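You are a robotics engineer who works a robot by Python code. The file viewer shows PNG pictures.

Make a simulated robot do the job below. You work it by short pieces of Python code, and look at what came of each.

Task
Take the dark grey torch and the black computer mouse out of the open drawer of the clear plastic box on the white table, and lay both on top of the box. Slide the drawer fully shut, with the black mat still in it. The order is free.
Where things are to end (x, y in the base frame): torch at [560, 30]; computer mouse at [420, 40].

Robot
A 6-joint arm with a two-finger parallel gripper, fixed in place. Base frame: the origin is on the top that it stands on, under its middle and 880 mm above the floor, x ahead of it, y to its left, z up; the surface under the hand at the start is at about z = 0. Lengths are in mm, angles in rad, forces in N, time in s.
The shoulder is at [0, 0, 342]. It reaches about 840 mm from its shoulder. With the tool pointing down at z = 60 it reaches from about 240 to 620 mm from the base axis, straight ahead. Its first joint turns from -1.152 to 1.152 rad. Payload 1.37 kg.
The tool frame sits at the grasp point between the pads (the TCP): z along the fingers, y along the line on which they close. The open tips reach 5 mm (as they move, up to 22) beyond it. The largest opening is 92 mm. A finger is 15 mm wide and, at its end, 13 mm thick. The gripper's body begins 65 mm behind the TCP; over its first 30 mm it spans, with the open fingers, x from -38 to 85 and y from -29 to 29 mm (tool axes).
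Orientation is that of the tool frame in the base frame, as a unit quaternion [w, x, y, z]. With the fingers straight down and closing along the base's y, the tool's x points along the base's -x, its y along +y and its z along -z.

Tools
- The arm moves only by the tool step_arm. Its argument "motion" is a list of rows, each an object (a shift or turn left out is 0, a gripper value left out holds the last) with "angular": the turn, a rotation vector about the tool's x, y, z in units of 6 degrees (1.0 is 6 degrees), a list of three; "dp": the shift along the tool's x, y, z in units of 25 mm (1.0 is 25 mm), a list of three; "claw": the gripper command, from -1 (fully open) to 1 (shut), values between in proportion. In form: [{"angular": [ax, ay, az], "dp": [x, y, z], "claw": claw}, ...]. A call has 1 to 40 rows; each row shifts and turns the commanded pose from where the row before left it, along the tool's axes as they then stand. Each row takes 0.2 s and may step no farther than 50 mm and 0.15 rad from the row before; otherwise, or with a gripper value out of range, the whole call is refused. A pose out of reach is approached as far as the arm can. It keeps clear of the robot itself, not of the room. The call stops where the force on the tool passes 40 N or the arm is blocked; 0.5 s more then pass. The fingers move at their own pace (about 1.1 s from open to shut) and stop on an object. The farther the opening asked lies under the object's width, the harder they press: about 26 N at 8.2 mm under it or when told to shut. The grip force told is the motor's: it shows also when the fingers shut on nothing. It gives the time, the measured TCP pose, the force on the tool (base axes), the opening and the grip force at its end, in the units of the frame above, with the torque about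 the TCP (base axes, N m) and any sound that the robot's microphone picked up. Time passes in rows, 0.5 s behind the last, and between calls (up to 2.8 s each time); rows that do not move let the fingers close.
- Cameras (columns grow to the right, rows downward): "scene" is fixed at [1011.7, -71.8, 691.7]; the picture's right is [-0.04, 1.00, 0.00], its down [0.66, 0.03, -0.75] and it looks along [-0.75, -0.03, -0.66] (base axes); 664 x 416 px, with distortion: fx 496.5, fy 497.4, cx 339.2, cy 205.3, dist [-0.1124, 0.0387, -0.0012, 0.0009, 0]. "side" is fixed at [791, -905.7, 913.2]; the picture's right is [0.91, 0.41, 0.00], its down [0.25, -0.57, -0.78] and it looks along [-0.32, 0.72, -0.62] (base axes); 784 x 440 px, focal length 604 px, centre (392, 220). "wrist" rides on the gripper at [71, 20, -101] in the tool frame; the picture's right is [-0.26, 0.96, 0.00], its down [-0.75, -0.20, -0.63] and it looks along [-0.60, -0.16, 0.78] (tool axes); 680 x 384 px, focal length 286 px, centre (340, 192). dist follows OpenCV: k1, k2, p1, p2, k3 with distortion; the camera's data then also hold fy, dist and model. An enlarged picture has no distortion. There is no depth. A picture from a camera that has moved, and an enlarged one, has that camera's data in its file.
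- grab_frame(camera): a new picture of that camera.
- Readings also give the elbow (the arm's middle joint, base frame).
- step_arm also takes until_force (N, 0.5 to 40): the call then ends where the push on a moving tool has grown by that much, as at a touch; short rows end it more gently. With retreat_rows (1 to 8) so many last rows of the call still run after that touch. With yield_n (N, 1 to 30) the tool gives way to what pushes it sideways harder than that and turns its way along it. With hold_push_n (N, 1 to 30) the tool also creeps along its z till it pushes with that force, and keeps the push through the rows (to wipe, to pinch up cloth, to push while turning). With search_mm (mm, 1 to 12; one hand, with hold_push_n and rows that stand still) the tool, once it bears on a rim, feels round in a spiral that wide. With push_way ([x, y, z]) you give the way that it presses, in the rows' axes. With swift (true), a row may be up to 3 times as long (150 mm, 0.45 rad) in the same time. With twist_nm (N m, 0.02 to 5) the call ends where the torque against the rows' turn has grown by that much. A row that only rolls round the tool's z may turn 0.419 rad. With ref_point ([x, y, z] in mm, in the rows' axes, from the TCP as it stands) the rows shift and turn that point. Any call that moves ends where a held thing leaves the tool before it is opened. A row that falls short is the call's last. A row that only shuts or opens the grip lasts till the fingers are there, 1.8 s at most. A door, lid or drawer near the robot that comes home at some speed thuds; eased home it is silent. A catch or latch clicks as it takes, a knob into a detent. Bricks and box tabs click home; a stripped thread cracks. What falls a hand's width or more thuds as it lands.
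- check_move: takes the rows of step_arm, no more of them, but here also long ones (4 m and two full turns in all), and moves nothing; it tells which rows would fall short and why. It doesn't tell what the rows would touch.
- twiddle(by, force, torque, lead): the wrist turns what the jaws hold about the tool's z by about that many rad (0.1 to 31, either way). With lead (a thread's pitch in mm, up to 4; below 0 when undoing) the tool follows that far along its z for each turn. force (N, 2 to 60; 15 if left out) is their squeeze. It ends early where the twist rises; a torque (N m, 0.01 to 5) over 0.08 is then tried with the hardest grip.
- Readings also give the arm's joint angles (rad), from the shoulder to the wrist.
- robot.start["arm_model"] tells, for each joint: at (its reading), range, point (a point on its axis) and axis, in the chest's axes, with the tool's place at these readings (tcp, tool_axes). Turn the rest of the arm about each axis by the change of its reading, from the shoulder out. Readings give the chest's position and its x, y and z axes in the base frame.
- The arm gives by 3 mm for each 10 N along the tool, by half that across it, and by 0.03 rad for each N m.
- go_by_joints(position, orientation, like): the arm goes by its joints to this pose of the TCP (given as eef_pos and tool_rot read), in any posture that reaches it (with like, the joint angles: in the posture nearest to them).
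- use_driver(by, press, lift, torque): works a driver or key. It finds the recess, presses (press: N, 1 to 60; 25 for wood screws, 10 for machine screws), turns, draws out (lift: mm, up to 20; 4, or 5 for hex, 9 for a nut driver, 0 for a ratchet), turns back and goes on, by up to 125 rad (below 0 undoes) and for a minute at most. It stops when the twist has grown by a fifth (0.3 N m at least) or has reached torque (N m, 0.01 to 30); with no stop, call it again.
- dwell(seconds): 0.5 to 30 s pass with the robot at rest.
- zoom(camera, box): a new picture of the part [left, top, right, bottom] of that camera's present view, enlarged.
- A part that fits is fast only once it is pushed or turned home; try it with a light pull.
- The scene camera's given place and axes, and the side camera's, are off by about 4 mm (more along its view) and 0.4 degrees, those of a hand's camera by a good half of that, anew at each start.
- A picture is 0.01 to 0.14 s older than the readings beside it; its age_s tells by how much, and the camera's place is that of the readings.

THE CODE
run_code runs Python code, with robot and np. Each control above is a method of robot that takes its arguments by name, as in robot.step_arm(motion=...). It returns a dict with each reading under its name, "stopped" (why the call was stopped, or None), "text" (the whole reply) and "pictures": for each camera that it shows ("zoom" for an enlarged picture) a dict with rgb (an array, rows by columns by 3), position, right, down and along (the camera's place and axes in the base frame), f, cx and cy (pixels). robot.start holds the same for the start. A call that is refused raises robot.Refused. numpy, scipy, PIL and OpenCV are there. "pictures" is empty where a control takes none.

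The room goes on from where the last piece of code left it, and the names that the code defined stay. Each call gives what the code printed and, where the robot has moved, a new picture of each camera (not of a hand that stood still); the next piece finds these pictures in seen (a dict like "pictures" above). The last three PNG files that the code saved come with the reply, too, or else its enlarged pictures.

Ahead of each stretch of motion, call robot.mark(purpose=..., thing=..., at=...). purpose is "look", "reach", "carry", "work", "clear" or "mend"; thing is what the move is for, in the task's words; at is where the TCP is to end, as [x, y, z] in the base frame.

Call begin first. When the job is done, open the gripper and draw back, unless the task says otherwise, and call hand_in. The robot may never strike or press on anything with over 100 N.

Request:
begin()

```text
The code runs in /workdir/runs/start0.
clock: 0.0
eef_pos: [324.3, -346.1, 266.6]
tool_rot: [0.0, 0.0, 1.0, 0.0]
wrist_force: [0.2, -0.3, -0.8]
ft_torque: [0.01, -0.04, 0.0]
opening: 92.1
grasp_force: 0.2
joint angles: [0.817, 0.63, 0.0, 1.618, 0.0, 0.894, -0.817]
elbow: [160.4, -171.0, 613.7]
chest position: [-0.2, 0.3, 342.3]
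chest axes: [[1.0, 0.0, 0.0], [0.0, 1.0, 0.0], [0.0, 0.0, 1.0]]
at 0 s; pictures: scene, wrist, side
```

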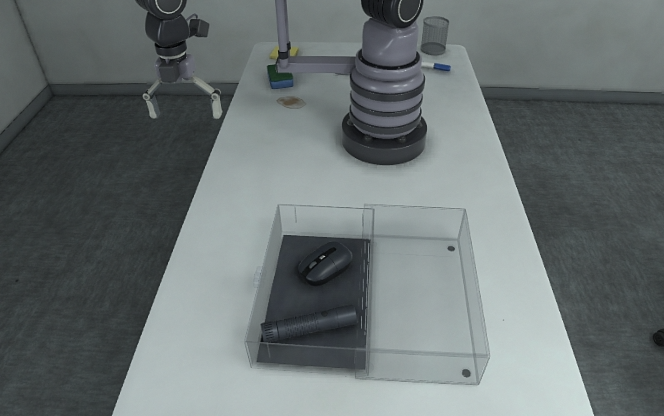

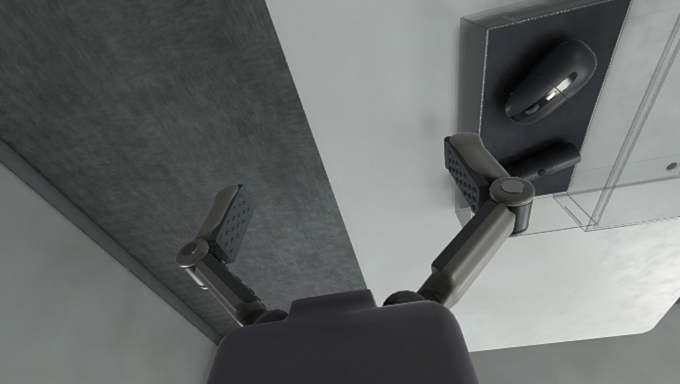

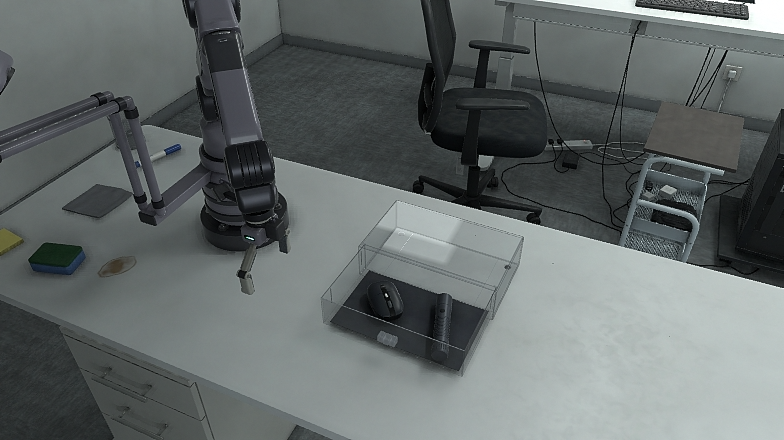

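```python
import json
from PIL import Image
s=robot.start
print(s.keys())
print(s['arm_model'])
for k,v in s['pictures'].items():
    print(k,{a:(b if a!='rgb' else b.shape) for a,b in v.items()})
z1=robot.zoom(camera='scene',box=[230,190,510,400])
z2=robot.zoom(camera='side',box=[305,185,545,390])
z3=robot.zoom(camera='wrist',box=[430,0,680,250])
for z in (z1,z2,z3):
    print(z['text'])
    print({a:(b if a!='rgb' else b.shape) for a,b in z['pictures']['zoom'].items()})
```

```text
dict_keys(['stopped', 'text', 'clock', 'eef_pos', 'tool_rot', 'wrist_force', 'ft_torque', 'opening', 'grasp_force', 'joint angles', 'elbow', 'chest position', 'chest axes', 'pictures', 'arm_model'])
{'at': [0.81664, 0.62989, 0.0, 1.61722, -0.00052, 0.89413, -0.81612], 'range': [[-1.11701, 1.11701], [-1.46608, 2.05949], [0.0, 0.0], [0.03491, 2.56563], [-2.86234, 2.86234], [-2.00713, 2.00713], [-3.00197, 3.00197]], 'point': [[0.0, 0.0, -122.0], [0.0, 0.0, 0.0], [43.4, -46.2, 86.9], [161.4, -171.8, 271.7], [222.6, -236.9, 239.1], [324.9, -345.8, 119.2], [324.8, -345.8, 51.2]], 'axis': [[0.0, 0.0, -1.0], [0.7288, 0.6847, 0.0], [0.0, 0.0, 0.0], [0.7288, 0.6847, 0.0], [0.534, -0.5684, -0.6259], [0.7285, 0.685, -0.0005], [-0.0001, -0.0005, -1.0]], 'slides': [False, False, False, False, False, False, False], 'tcp': [324.8, -345.9, -74.8], 'tool_axes': [[-1.0, 0.0002, 0.0001], [0.0002, 1.0, -0.0005], [-0.0001, -0.0005, -1.0]]}
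scene {'position': array([1011.7,  -71.8,  691.7]), 'right': array([-0.0409,  0.9992,  0.    ]), 'down': array([ 0.6633,  0.0272, -0.7478]), 'along': array([-0.7472, -0.0306, -0.6639]), 'f': 496.5, 'cx': 339.2, 'cy': 205.3, 'fy': 497.4, 'dist': array([-0.1124,  0.0387, -0.0012,  0.0009,  0.    ]), 'model': 'radial', 'age_s': 0.065, 'rgb': (416, 664, 3)}
wrist {'position': array([ 253.3, -326.5,  368.2]), 'right': array([ 2.623e-01,  9.649e-01, -6.000e-04]), 'down': array([ 0.7532, -0.2044,  0.6253]), 'along': array([ 0.6032, -0.1645, -0.7805]), 'f': 285.7, 'cx': 340.0, 'cy': 192.0, 'age_s': 0.036, 'rgb': (384, 680, 3)}
side {'position': array([ 791. , -905.7,  913.2]), 'right': array([0.9133, 0.4074, 0.    ]), 'down': array([ 0.253 , -0.5673, -0.7837]), 'along': array([-0.3192,  0.7157, -0.6212]), 'f': 604.4, 'cx': 392.0, 'cy': 220.0, 'age_s': 0.105, 'rgb': (440, 784, 3)}
1.92 times; it has an f, cx and cy of its own
{'position': array([1011.7,  -71.8,  691.7]), 'right': array([-0.0409,  0.9992,  0.    ]), 'down': array([ 0.6633,  0.0272, -0.7478]), 'along': array([-0.7472, -0.0306, -0.6639]), 'f': 954.7, 'cx': 270.4, 'cy': 29.5, 'age_s': 0.065, 'rgb': (415, 664, 3)}
2.15 times; it has an f, cx and cy of its own
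{'position': array([ 791. , -905.7,  913.2]), 'right': array([0.9133, 0.4074, 0.    ]), 'down': array([ 0.253 , -0.5673, -0.7837]), 'along': array([-0.3192,  0.7157, -0.6212]), 'f': 1297.3, 'cx': 321.2, 'cy': 75.1, 'age_s': 0.105, 'rgb': (440, 784, 3)}
1.54 times; it has an f, cx and cy of its own
{'position': array([ 253.3, -326.5,  368.2]), 'right': array([ 2.623e-01,  9.649e-01, -6.000e-04]), 'down': array([ 0.7532, -0.2044,  0.6253]), 'along': array([ 0.6032, -0.1645, -0.7805]), 'f': 438.8, 'cx': 157.8, 'cy': 294.9, 'age_s': 0.036, 'rgb': (384, 680, 3)}
at 0 s; pictures: 002_zoom.png, 003_zoom.png, 004_zoom.png
```

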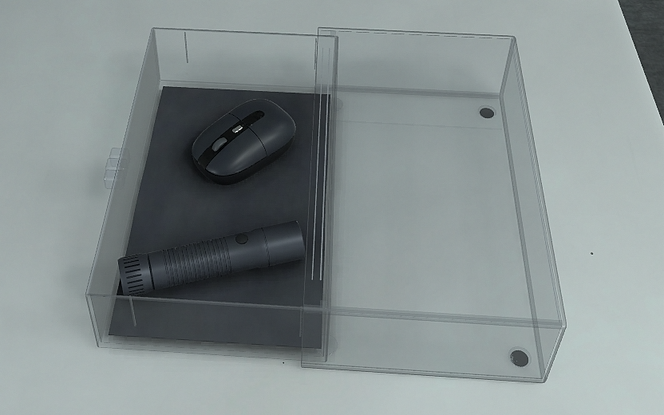

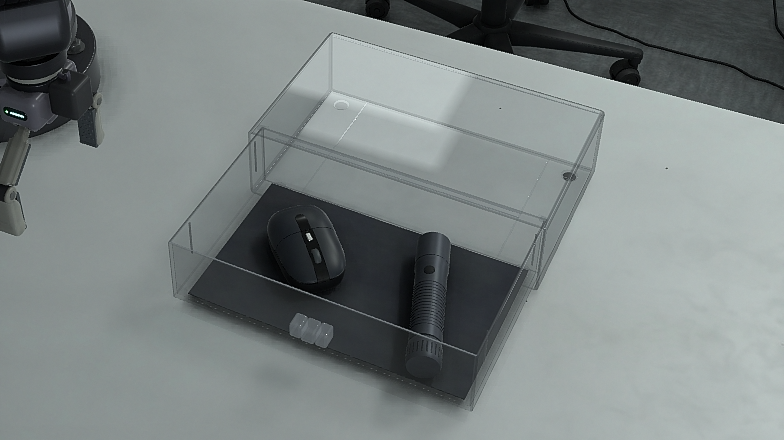

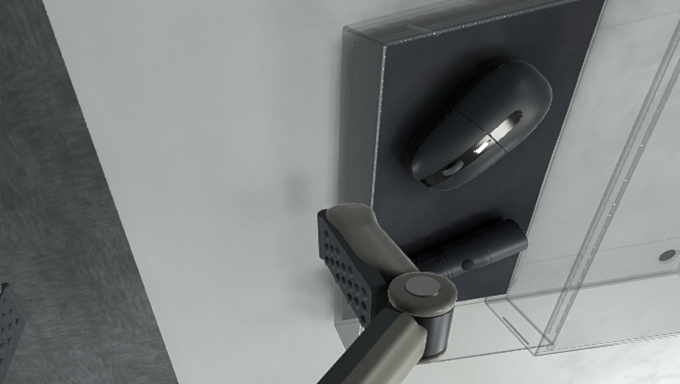

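```python
import cv2
def ray(c,u,v):
    if 'dist' in c and c.get('dist') is not None:
        K=np.array([[c['f'],0,c['cx']],[0,c.get('fy',c['f']),c['cy']],[0,0,1.]])
        x,y=cv2.undistortPoints(np.array([[[u,v]]],float),K,np.array(c['dist']))[0,0]
    else:
        x=(u-c['cx'])/c['f'];y=(v-c['cy'])/c['f']
    d=np.array(c['along'])+x*np.array(c['right'])+y*np.array(c['down'])
    return np.array(c['position'],float),d/np.linalg.norm(d)
def tri(*obs):
    A=np.zeros((3,3));b=np.zeros(3);R=[]
    for c,u,v in obs:
        o,d=ray(c,u,v);M=np.eye(3)-np.outer(d,d);A+=M;b+=M@o;R.append((o,M))
    p=np.linalg.solve(A,b)
    return p.round(1),[round(float(np.linalg.norm(M@(p-o))),1) for o,M in R]
def onz(c,u,v,z):
    o,d=ray(c,u,v);return (o+d*(z-o[2])/d[2]).round(1)
def proj(c,p):
    q=np.array(p,float)-c['position'];x=q@c['right']/(q@c['along']);y=q@c['down']/(q@c['along'])
    if c.get('dist') is not None:
        K=np.array([[c['f'],0,c['cx']],[0,c.get('fy',c['f']),c['cy']],[0,0,1.]])
        return cv2.projectPoints(np.array([[x,y,1.]]),np.zeros(3),np.zeros(3),K,np.array(c['dist']))[0][0,0]
    return np.array([c['cx']+c['f']*x,c['cy']+c['f']*y])
A=z1['pictures']['zoom'];B=z2['pictures']['zoom'];C=z3['pictures']['zoom']
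pts={
'dr top front near':[(A,152,28),(B,169,242),(C,343,27)],
'dr top front far':[(A,86,294),(B,477,355)],
'dr bot front far':[(A,99,347),(B,471,410)],
'box top back near':[(A,515,36),(B,332,33)],
'box top back far':[(A,566,326),(B,604,111)],
'box top front near':[(A,319,27),(B,249,132)],
'box top front far':[(A,302,307),(B,543,227)],
'box bot front far':[(A,303,366),(B,536,290)],
'foot far':[(A,519,358),(B,569,177),(C,668,255)],
'foot near':[(A,487,113),(B,341,105)],
'button':[(A,241,239),(B,429,269),(C,468,264)],
'wheel':[(A,219,144),(B,317,256),(C,453,167)],
'mat front far':[(A,109,334),(B,465,400)],
'mat front near':[(A,163,86),(B,188,294),(C,385,45)],
'handle':[(A,114,168),(B,311,331)],
}
for k,v in pts.items(): print(k,*tri(*v))
zs=[robot.zoom(camera='scene',box=[250,230,380,310]),robot.zoom(camera='scene',box=[245,285,375,370]),robot.zoom(camera='side',box=[350,270,490,380])]
D,E,F=[z['pictures']['zoom'] for z in zs]
```

```text
dr top front near [ 323.8 -219.9   71.3] [6.8, 11.2, 13.0]
dr top front far [ 624.2 -224.8   78.2] [3.4, 3.4]
dr bot front far [ 624.3 -223.8    4.8] [3.2, 3.2]
box top back near [339.8 128.   85.8] [7.3, 7.3]
box top back far [640.1 121.   81. ] [5.3, 5.3]
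box top front near [331.9 -55.5  85.2] [5.8, 5.8]
box top front far [632.4 -66.   83.7] [3.8, 3.8]
box bot front far [633.2 -63.8   0. ] [5.1, 5.1]
foot far [6.204e+02 1.028e+02 2.000e-01] [6.7, 5.5, 1.7]
foot near [357.9 112.8   0.9] [6.1, 6.1]
button [ 544.6 -116.4   41.2] [3.9, 4.3, 0.7]
wheel [ 443.5 -142.7   41.4] [4.7, 5.4, 0.9]
mat front far [ 615.8 -217.5    7.9] [4.4, 4.4]
mat front near [ 346.3 -202.6   17.7] [4.4, 12.6, 14.3]
handle [ 478.4 -231.7   46.5] [4.0, 4.0]
at 0 s; pictures: 005_zoom.png, 006_zoom.png, 007_zoom.png
```

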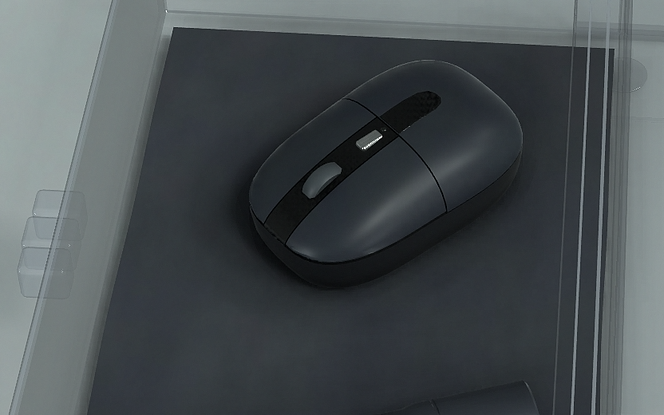

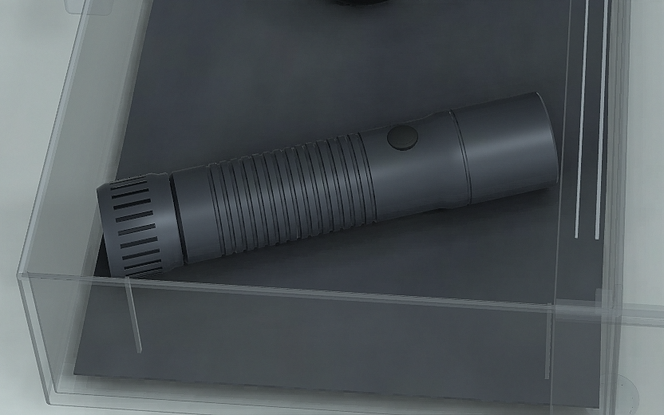

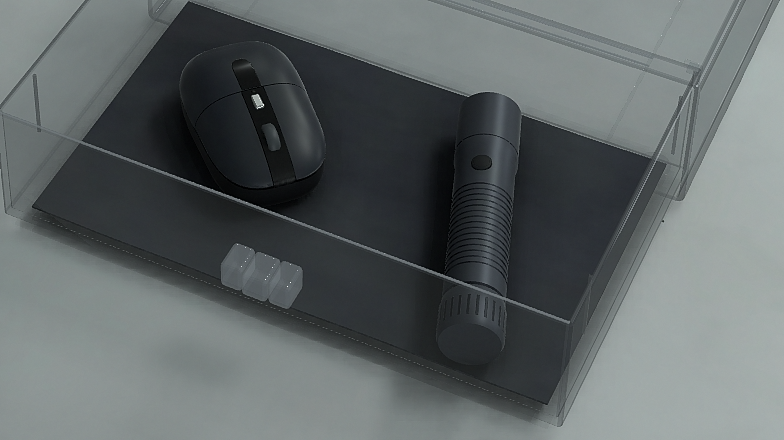

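```python
zs=[robot.zoom(camera='scene',box=[120,0,250,130]),robot.zoom(camera='side',box=[200,180,330,305]),robot.zoom(camera='scene',box=[320,80,450,175])]
G,H,I=[z['pictures']['zoom'] for z in zs]
tcp=np.array(s['eef_pos'])
for c in (G,H):
    print([proj(c,tcp+np.array(d)).round(1) for d in ([0,46,-5],[0,-46,-5],[0,0,65],[-71,20,101])])
print([proj(I,p).round(1) for p in ([0,0,0],[0,0,50],[0,0,220])])
```

```text
[array([439.9, 381.8]), array([270.6, 378. ]), array([327.2, 260.5]), array([388.2, 134.7])]
[array([452.1, 246.5]), array([337.9, 374.5]), array([375.9, 188.1]), array([252.8,  55.1])]
[array([331.6, 277.3]), array([337.2, 201.9]), array([358.9, -89.5])]
at 0 s; pictures: 008_zoom.png, 009_zoom.png, 010_zoom.png
```

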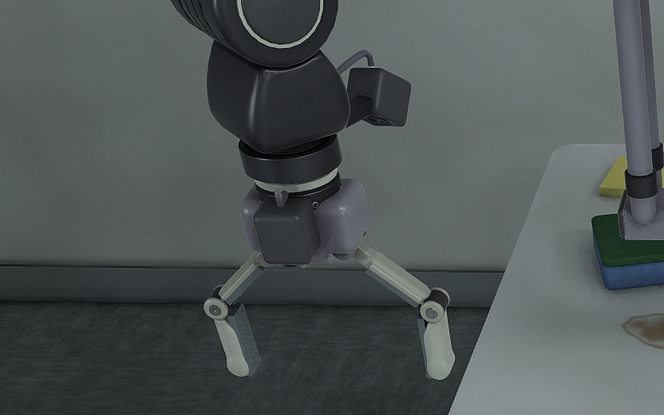

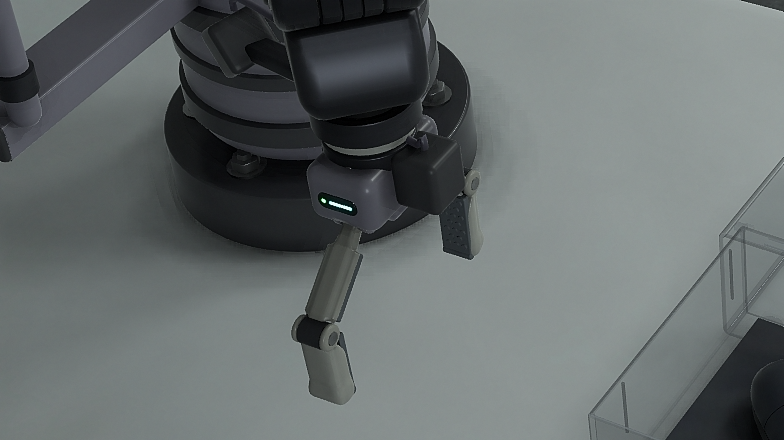

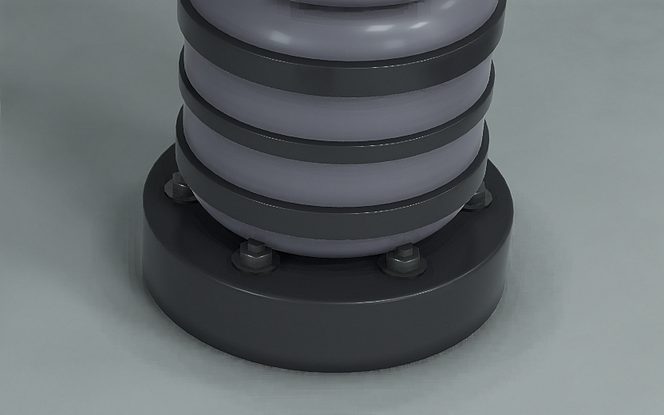

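```python
def up(c,box,k,name,gain=1.0):
    im=Image.fromarray(np.clip((c['rgb']/255.)**(1/gain)*255,0,255).astype(np.uint8)).crop(box)
    im=im.resize((im.width*k,im.height*k),Image.BICUBIC);im.save(name)
zs=[robot.zoom(camera='wrist',box=[485,25,615,135]),robot.zoom(camera='wrist',box=[480,125,610,215])]
J,K_=[z['pictures']['zoom'] for z in zs]
up(J,(0,0,680,384),2,'a.png',1.6)
up(K_,(0,0,680,384),2,'b.png',1.6)
up(F,(130,0,580,400),3,'c.png',1.6)
```

```text
at 0 s; pictures: a.png, b.png, c.png
```

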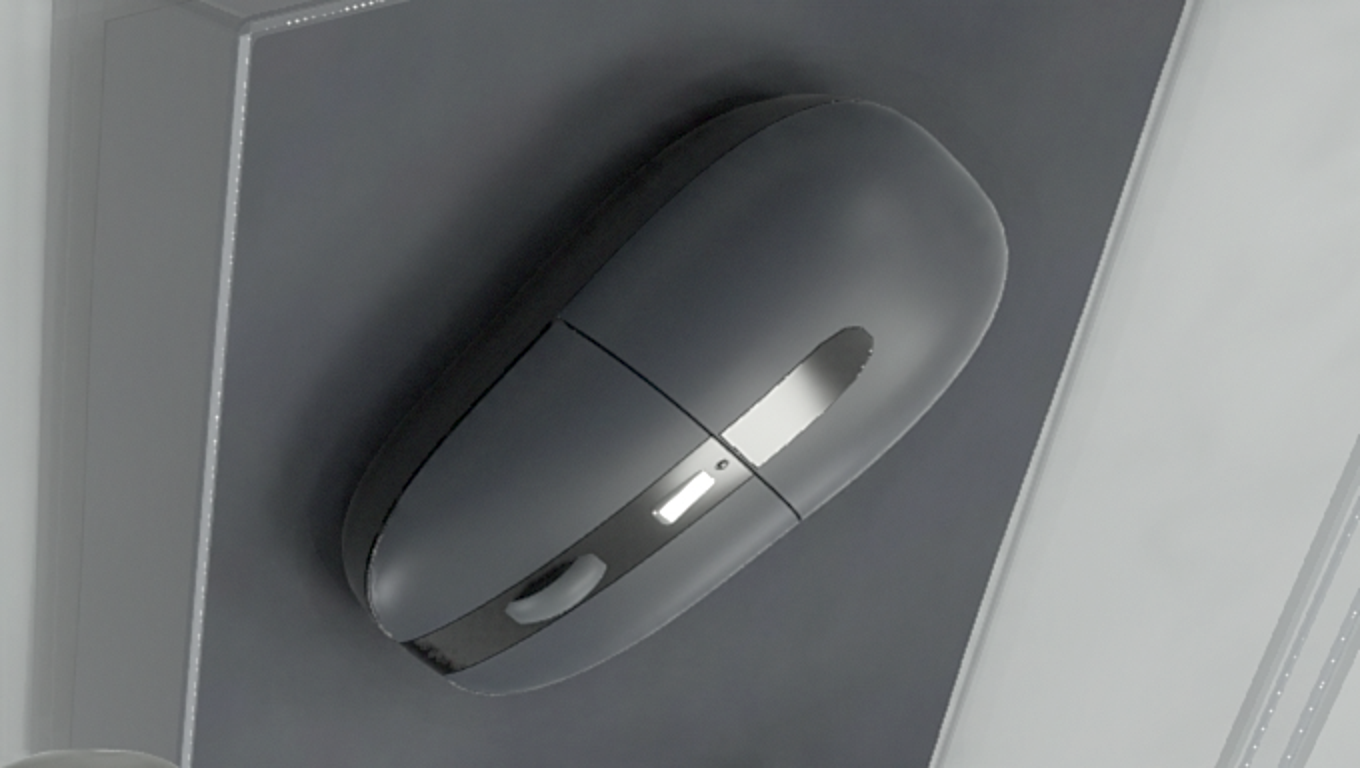

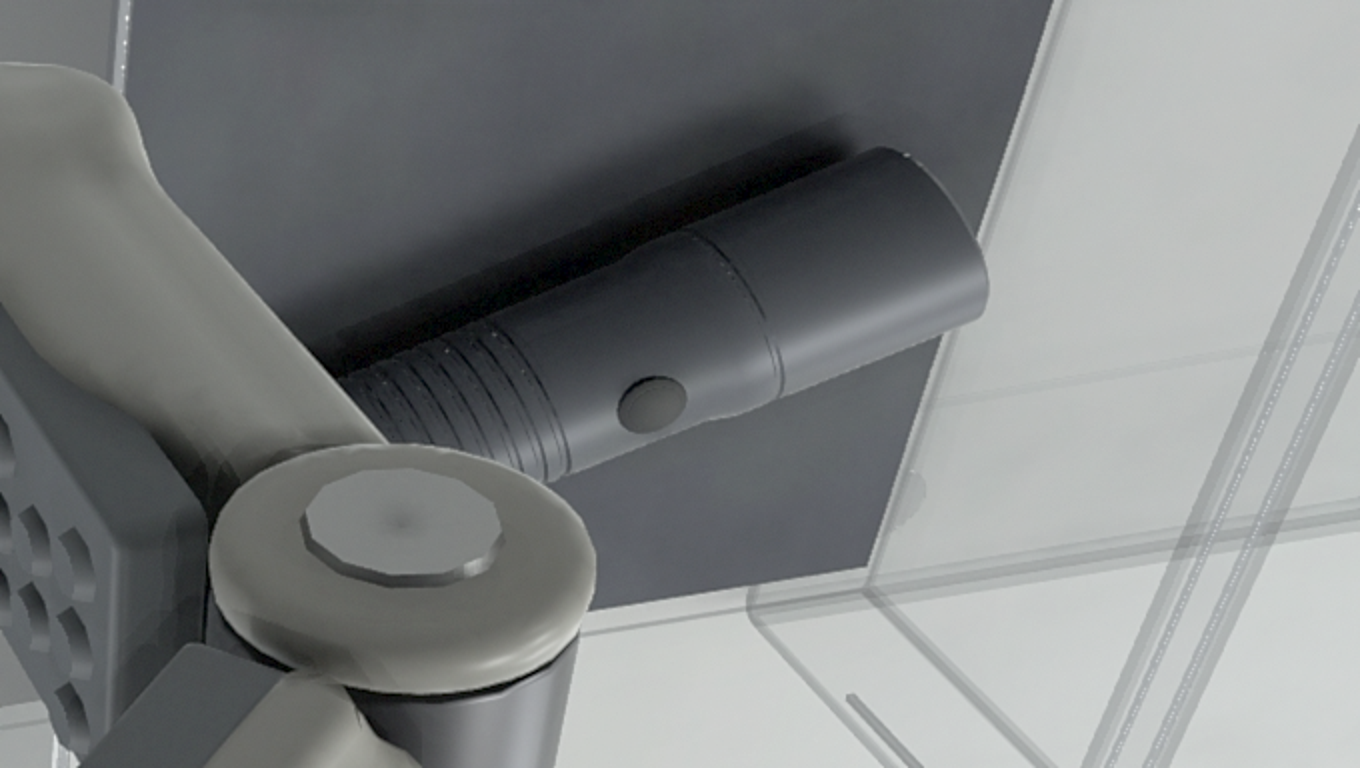

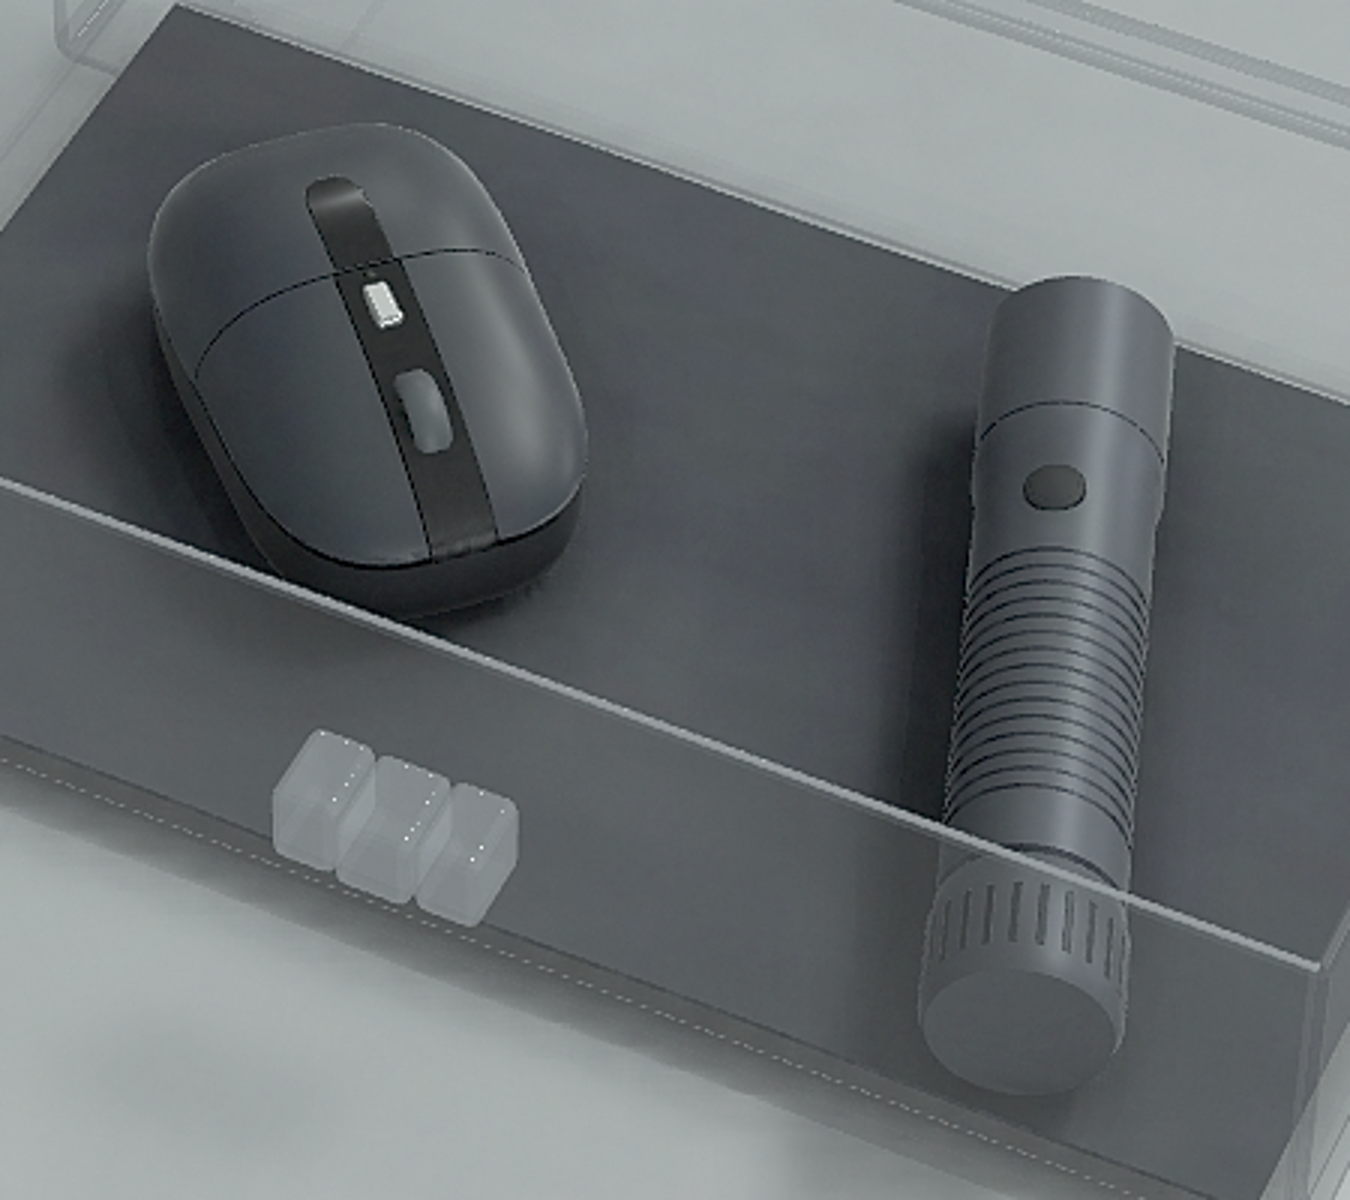

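```python
from scipy.optimize import least_squares
from scipy.spatial.transform import Rotation as Rot
def cid(c):
    p=c['position']
    return 0 if abs(p[0]-1011.7)<1 else (1 if abs(p[1]+905.7)<1 else 2)
def corr(c,X):
    i=cid(c);d=X[6*i:6*i+6];R0=np.array([c['right'],c['down'],c['along']]).T
    R1=R0@Rot.from_rotvec(d[3:]).as_matrix()
    o=dict(c);o['position']=np.array(c['position'])+R0@d[:3];o['right'],o['down'],o['along']=R1.T
    return o
P={
'dpi':[(D,369,139,1),(F,257.7,101.3,1),(J,342,248.5,1)],
'mfront':[(D,274,233,2),(F,284.3,183.3,2),(J,212,329,2)],
'mback':[(D,436,95,2),(F,240.7,59,2),(J,434,165,2)],
'seamL':[(D,346,97,3),(F,195.3,126,2),(J,279,160,2)],
'seamR':[(D,446,212,2),(F,306.7,92,4)],
'button':[(E,402,135,1.5),(F,481.7,161.5,1.5),(K_,327,202.5,1.5)],
'mat fn':[(D,174,28,1.5),(F,32,208,1.5)],
'mat bn':[(D,614,47,2),(F,189,1.5,1.5)],
'mat ff':[(E,74,374,1.5),(F,547,403,1.5)],
'mat bf':[(F,666,164,2),(K_,433,283,1.5)],
'foot far':[(A,519,358,1),(B,569,177,1),(C,668,255,1)],
'foot near':[(A,487,113,1),(B,341,105,1)],
'dr tfn':[(A,152,28,1.5),(B,169,242,1.5),(C,385,45,1.5)],
'dr tff':[(E,20,275,2),(F,570,322,2)],
'dr bff':[(A,99,347,1.5),(B,471,410,1.5)],
'box tbn':[(A,515,36,1.5),(B,332,33,1.5)],
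'box tbf':[(A,566,326,1.5),(B,604,111,1.5)],
'box tfn':[(A,319,27,2),(B,249,132,2)],
'box tff':[(A,302,307,2),(B,543,227,2),(C,533,354,2)],
'box bff':[(A,303,366,2),(B,536,290,2)],
'handle':[(A,114,168,2),(B,311,331,2)],
'tipL':[(G,252,371,4),(H,340,386,5)],
'tipR':[(G,423,374,4),(H,456,256,4)],
}
known={'tipL':(tcp+[0,-46,-5],1.5),'tipR':(tcp+[0,46,-5],1.5)}
names=list(P)
x0=np.r_[np.zeros(18),np.concatenate([tri(*[o[:3] for o in P[n]])[0] for n in names])]
sig=np.array([2.5,2.5,4,.005,.005,.005]*2+[1.5,1.5,2,.003,.003,.003])
def res(x):
    r=list(x[:18]/sig);Q={n:x[18+3*i:21+3*i] for i,n in enumerate(names)}
    for n in names:
        for c,u,v,sg in P[n]: r+=list((proj(corr(c,x),Q[n])-[u,v])/sg)
        if n in known: r+=list((Q[n]-known[n][0])/known[n][1])
    zs_=[Q[n][2] for n in ('mat fn','mat bn','mat ff','mat bf')];r+=list((np.array(zs_)-np.mean(zs_))/0.7)
    zs_=[Q[n][2] for n in ('box tbn','box tbf','box tfn','box tff')];r+=list((np.array(zs_)-np.mean(zs_))/1.)
    r+=[(Q['foot far'][2]-1.5)/1.5,(Q['foot near'][2]-1.5)/1.5]
    # base disc centre column in scene zoom
    r+=[(proj(corr(I,x),[0,0,45])[0]-328)/2]
    return np.array(r)
sol=least_squares(res,x0,loss='soft_l1');X=sol.x[:18]
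print(X.reshape(3,6).round(4),sol.cost)
Q={n:sol.x[18+3*i:21+3*i] for i,n in enumerate(names)}
for n in names: print(n,Q[n].round(1),[(proj(corr(c,X),Q[n])-[u,v]).round(1).tolist() for c,u,v,_ in P[n]])
```

```text
[[ 9.9770e-01  1.2441e+00  5.4577e+00 -5.0000e-03  2.2000e-03  8.5000e-03]
 [-7.0890e-01 -2.5380e-01 -3.3970e-01  5.5000e-03  1.0000e-04  1.2000e-03]
 [ 5.1630e-01 -2.7490e-01 -2.1013e+00  1.3000e-03  2.2000e-03 -3.0000e-04]] 18.901960908822026
dpi [ 429.  -123.6   46.3] [[-0.4, 0.3], [-0.0, -0.2], [0.2, -0.1]]
mfront [ 457.5 -154.2   29.9] [[0.7, -0.2], [0.6, -1.3], [-1.9, -0.0]]
mback [ 408.1 -101.    46.7] [[0.8, 0.0], [-2.1, 0.7], [0.1, 0.8]]
seamL [ 400.6 -138.8   31.2] [[-14.3, 10.4], [-1.2, -0.3], [1.5, -0.1]]
seamR [445.6 -96.5  29. ] [[0.3, -0.7], [2.6, 7.9]]
button [ 544.5 -113.1   42.3] [[0.3, 0.3], [-0.8, -0.4], [-0.2, 0.3]]
mat fn [ 341.9 -203.8   10.1] [[-0.6, -0.3], [0.5, -1.0]]
mat bn [348.1 -37.3  10.6] [[0.1, 0.7], [-0.4, -0.1]]
mat ff [ 615.9 -214.3   10.5] [[0.1, -0.2], [0.2, 0.3]]
mat bf [622.6 -48.   10.7] [[0.8, 0.1], [-0.2, -0.5]]
foot far [620.6 105.6   1.1] [[-0.3, 0.1], [0.2, -0.3], [0.1, -0.1]]
foot near [359.1 116.4   1.2] [[0.1, -1.0], [0.5, 0.6]]
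dr tfn [ 330.8 -209.6   78.7] [[0.6, -0.5], [0.5, -0.2], [-0.6, -0.1]]
dr tff [ 623.9 -220.9   78.9] [[0.0, -0.0], [0.0, 0.0]]
dr bff [ 624.4 -220.7    7.1] [[0.1, -0.3], [0.3, 0.3]]
box tbn [339.9 132.7  84.4] [[-0.1, 0.3], [-0.2, -0.2]]
box tbf [642.1 121.3  84.4] [[0.1, -0.2], [0.1, 0.3]]
box tfn [331.6 -50.7  84.3] [[-0.2, -0.2], [0.2, -0.2]]
box tff [632.8 -63.9  84.4] [[0.0, -0.0], [-0.5, 1.9], [1.1, 0.5]]
box bff [634.1 -62.    3.5] [[-0.2, 0.5], [-0.4, -0.6]]
handle [ 477.9 -227.4   46.6] [[0.0, -0.1], [0.1, 0.1]]
tipL [ 324.7 -392.6  261.9] [[5.2, -0.6], [-0.7, 2.0]]
tipR [ 324.9 -300.3  262. ] [[5.7, -1.1], [-1.7, 3.1]]
at 0 s; pictures: none, as the robot has not moved
```

```python
cD,cE,cF,cJ,cK=[corr(c,X) for c in (D,E,F,J,K_)]
# torch axis from silhouette midlines
print('tail centre',tri((cF,130+1021/3,1031/3),(cE,106,235)), onz(cF,130+1021/3,1031/3,26.5))
print('head end',onz(cE,546,138,26.5),onz(cK,466,116,26.5))
print('head seam',onz(cE,461,158,26.5),onz(cK,365,157,26.5))
print('tail',onz(cE,104,235,26.5))
def torch_pts(c0,th,L,r,z):
    a=np.array([np.cos(th),np.sin(th),0]);n=np.array([-a[1],a[0],0]);out=[]
    for t in (-L/2,0,L/2):
        out.append([np.r_[c0,z]+a*t+r*(np.cos(q)*n+np.sin(q)*np.array([0,0,1])) for q in np.linspace(0,2*np.pi,40)])
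    return out
def mouse_pts(c0,th,L,W,z,e=2.8):
    a=np.array([np.cos(th),np.sin(th),0]);n=np.array([-a[1],a[0],0])
    sp=lambda v:np.sign(v)*abs(v)**(2/e)
    return [[np.r_[c0,z]+a*L/2*sp(np.cos(q))+n*W/2*sp(np.sin(q)) for q in np.linspace(0,2*np.pi,80)]]
def overlay(c,curves,gain=1.5):
    im=np.ascontiguousarray(np.clip((c['rgb']/255.)**(1/gain)*255,0,255).astype(np.uint8))
    for cv in curves:
        pp=np.array([proj(c,p) for p in cv]);cv2.polylines(im,[(pp*16).astype(np.int32)],False,(255,60,60),1,cv2.LINE_AA,4)
    return im
def stack(ims,name):
    w=max(i.shape[1] for i in ims);Image.fromarray(np.vstack([np.pad(i,((0,0),(0,w-i.shape[1]),(0,0))) for i in ims])).save(name)
cur=mouse_pts([423.5,-117.8],np.radians(-47.1),100,62,27)+torch_pts([553,-137],np.radians(110),148,17,27)
stack([overlay(c,cur) for c in (cD,cE,cF)],'a.png');stack([overlay(c,cur) for c in (cJ,cK)],'b.png')
```

```text
tail centre (array([ 575.3, -208.6,   26.4]), [0.2, 0.2]) [ 575.5 -208.8   26.5]
head end [532.8 -65.6  26.5] [533.5 -65.   26.5]
head seam [541.7 -94.   26.5] [541.9 -93.7  26.5]
tail [ 575.1 -209.1   26.5]
at 0 s; pictures: a.png, b.png
```

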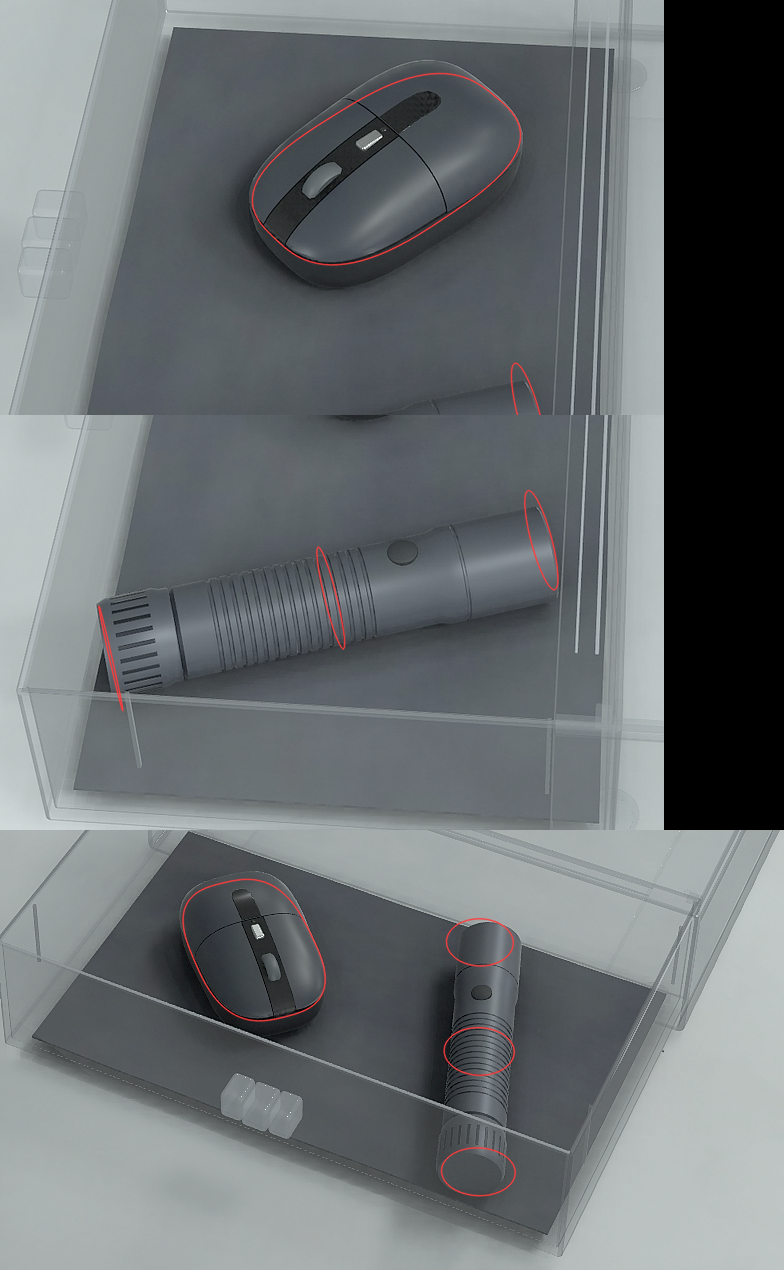

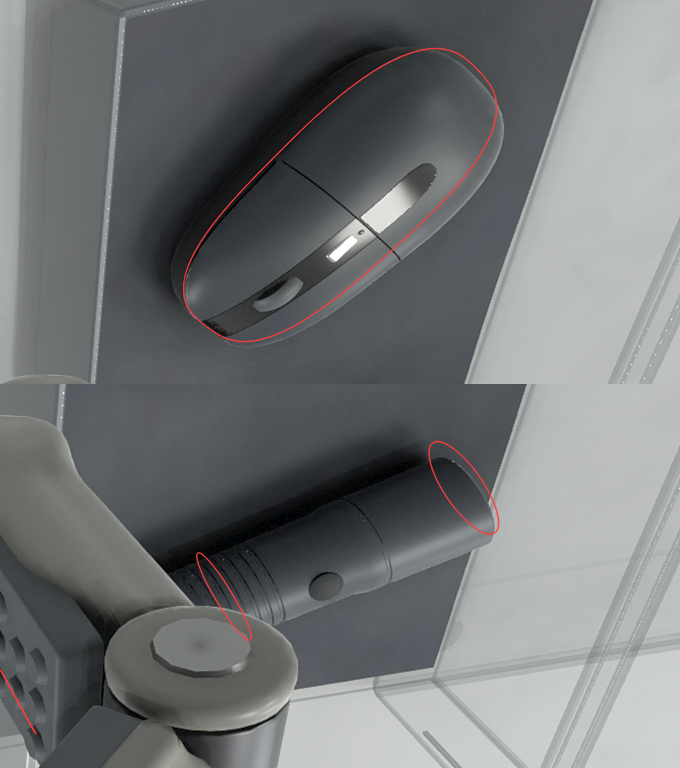

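```python
R0=np.diag([-1.,1,-1])
def Ryaw(deg): return Rot.from_euler('z',deg,degrees=True).as_matrix()@R0
def qR(q): return Rot.from_quat([q[1],q[2],q[3],q[0]]).as_matrix()
def claw(w): return float(np.clip(1-2*w/92,-1,1))
last=s
def rows_for(poses,p=None,R=None):
    p=np.array(last['eef_pos'],float) if p is None else p
    R=qR(last['tool_rot']) if R is None else R
    rows=[]
    for q,yaw,w in poses:
        Rn=Ryaw(yaw);q=np.array(q,float)
        row={'dp':(R.T@(q-p)/25).tolist(),'angular':(Rot.from_matrix(R.T@Rn).as_rotvec()/np.radians(6)).tolist()}
        if w is not None: row['claw']=claw(w)
        rows.append(row);p,R=q,Rn
    return rows
def bez(ctrl,t):
    c=np.array(ctrl,float)
    while len(c)>1: c=c[:-1]*(1-t)+c[1:]*t
    return c[0]
def ease(t): return 0.5-0.5*np.cos(np.pi*t)
def curve(ctrl,n):
    T=np.linspace(0,1,400);Pp=np.array([bez(ctrl,t) for t in T]);L=np.r_[0,np.cumsum(np.linalg.norm(np.diff(Pp,axis=0),axis=1))]
    u=ease(np.arange(1,n+1)/n)
    return [np.array([np.interp(x*L[-1],L,Pp[:,k]) for k in range(3)]) for x in u],u
def go(poses,**kw):
    global last
    last=robot.step_arm(motion=rows_for(poses),**kw)
    R=qR(last['tool_rot'])
    print(last['text']);print('yaw',np.degrees(np.arctan2(-R[1,0],-R[0,0])).round(2))
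    return last
M=np.array([423.3,-117.8]);myaw=-47.1
pp,u=curve([last['eef_pos'],[385,-205,245],[*M,190],[*M,115]],13)
poses=[(p,myaw*min(1,x/0.9),92-8*min(1,x*2)) for p,x in zip(pp,u)]
print(robot.check_move(motion=rows_for(poses))['text'])
robot.mark(purpose='reach',thing='black computer mouse',at=[*M,31])
go(poses)
```

```text
every row is in reach
clock: 3.0
eef_pos: [424.4, -118.8, 115.9]
tool_rot: [0.002, 0.4, 0.917, -0.001]
wrist_force: [0.0, -0.3, 0.9]
ft_torque: [-0.01, 0.03, -0.03]
opening: 84.1
grasp_force: 0.0
joint angles: [0.271, 0.866, 0.0, 1.836, 0.0, 0.438, 0.553]
elbow: [279.4, -79.1, 552.2]
joints allow a turn about the tool's z of: [2.443, -3.491]
chest position: [-0.2, 0.3, 342.3]
chest axes: [[1.0, 0.0, 0.0], [0.0, 1.0, 0.0], [0.0, 0.0, 1.0]]
yaw -47.13
at 3 s; pictures: scene, wrist, side
```

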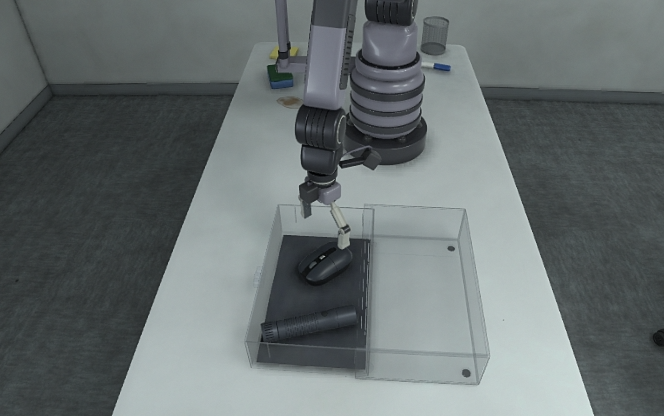

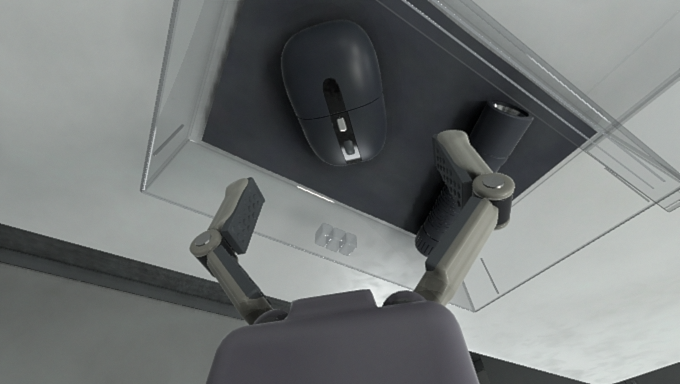

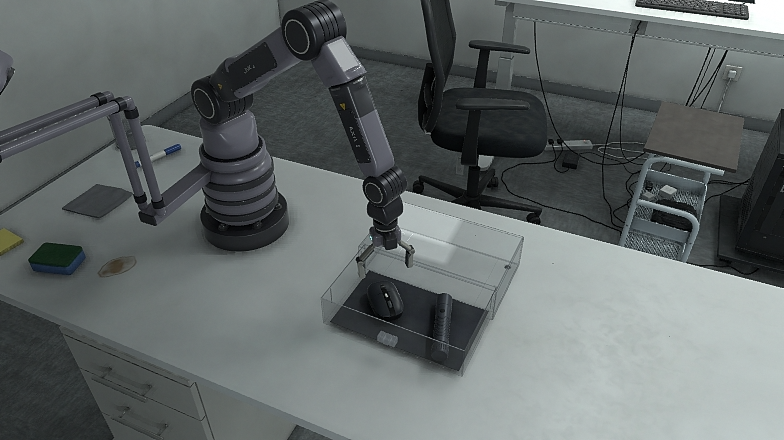

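```python
def corrw(c):
    d=X[12:18];Rr=np.array([c['right'],c['down'],c['along']]).T
    R1=Rr@Rot.from_rotvec(d[3:]).as_matrix()
    o=dict(c);o['position']=np.array(c['position'])+Rr@d[:3];o['right'],o['down'],o['along']=R1.T
    return o
W1=corrw(robot.zoom(camera='wrist',box=[250,5,560,185])['pictures']['zoom'])
cur=mouse_pts(M,np.radians(-47.1),100,62,28)+torch_pts([554.2,-137],np.radians(106.3),149.5,16,26.5)+[[Q['box tfn'],Q['box tff']],[Q['dr tfn'],Q['dr tff']],[Q['mback'],Q['dpi'],Q['mfront']]]
W0=corrw(seen['wrist'])
im=overlay(W1,cur);Image.fromarray(im).resize((1360,768),Image.BICUBIC).save('a.png')
im=overlay(W0,cur);Image.fromarray(im).resize((1360,768),Image.BICUBIC).save('b.png')
z=robot.zoom(camera='scene',box=[260,110,420,290])['pictures']['zoom'];Image.fromarray(z['rgb']).save('c.png')
```

```text
at 3 s; pictures: a.png, b.png, c.png
```

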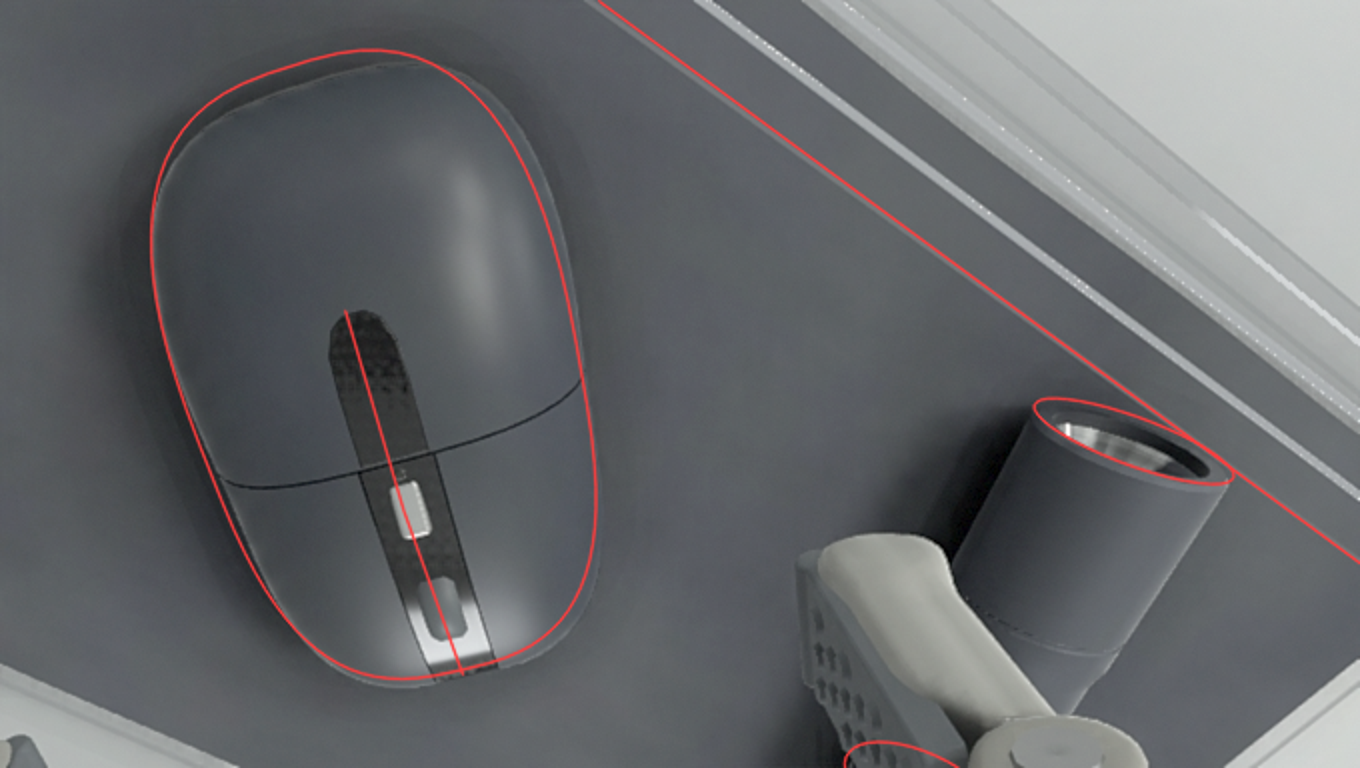

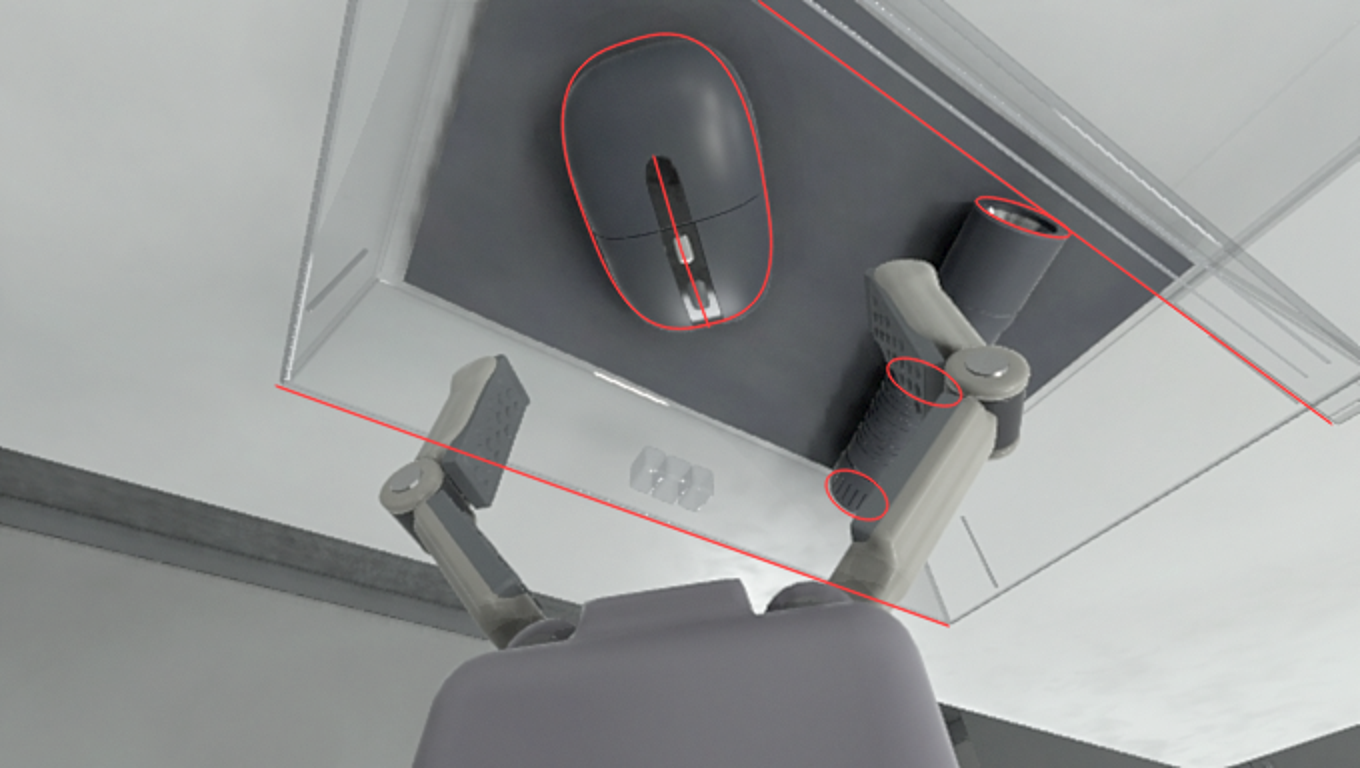

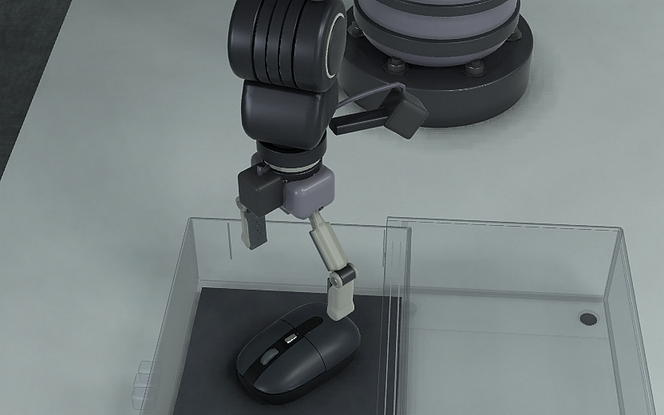

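```python
M=np.array([424.6,-118.2]);myaw=-47.8
pp,u=curve([last['eef_pos'],[*M,80],[*M,31.5]],8)
poses=[(p,myaw,84-4*x) for p,x in zip(pp,u)]
robot.mark(purpose='reach',thing='black computer mouse',at=[*M,31.5])
poses+=[(pp[-1],myaw,0)]
go(poses)
```

```text
clock: 5.9
eef_pos: [424.1, -116.4, 31.0]
tool_rot: [0.0, 0.406, 0.914, 0.0]
wrist_force: [-0.5, -0.1, 0.2]
ft_torque: [0.01, -0.01, 0.01]
opening: 61.4
grasp_force: 25.0
joint angles: [0.269, 1.073, 0.0, 1.773, 0.0, 0.295, 0.569]
elbow: [320.1, -86.4, 484.9]
joints allow a turn about the tool's z of: [2.443, -3.491]
chest position: [-0.2, 0.3, 342.3]
chest axes: [[1.0, 0.0, 0.0], [0.0, 1.0, 0.0], [0.0, 0.0, 1.0]]
yaw -47.9
at 6 s; pictures: scene, wrist, side
```

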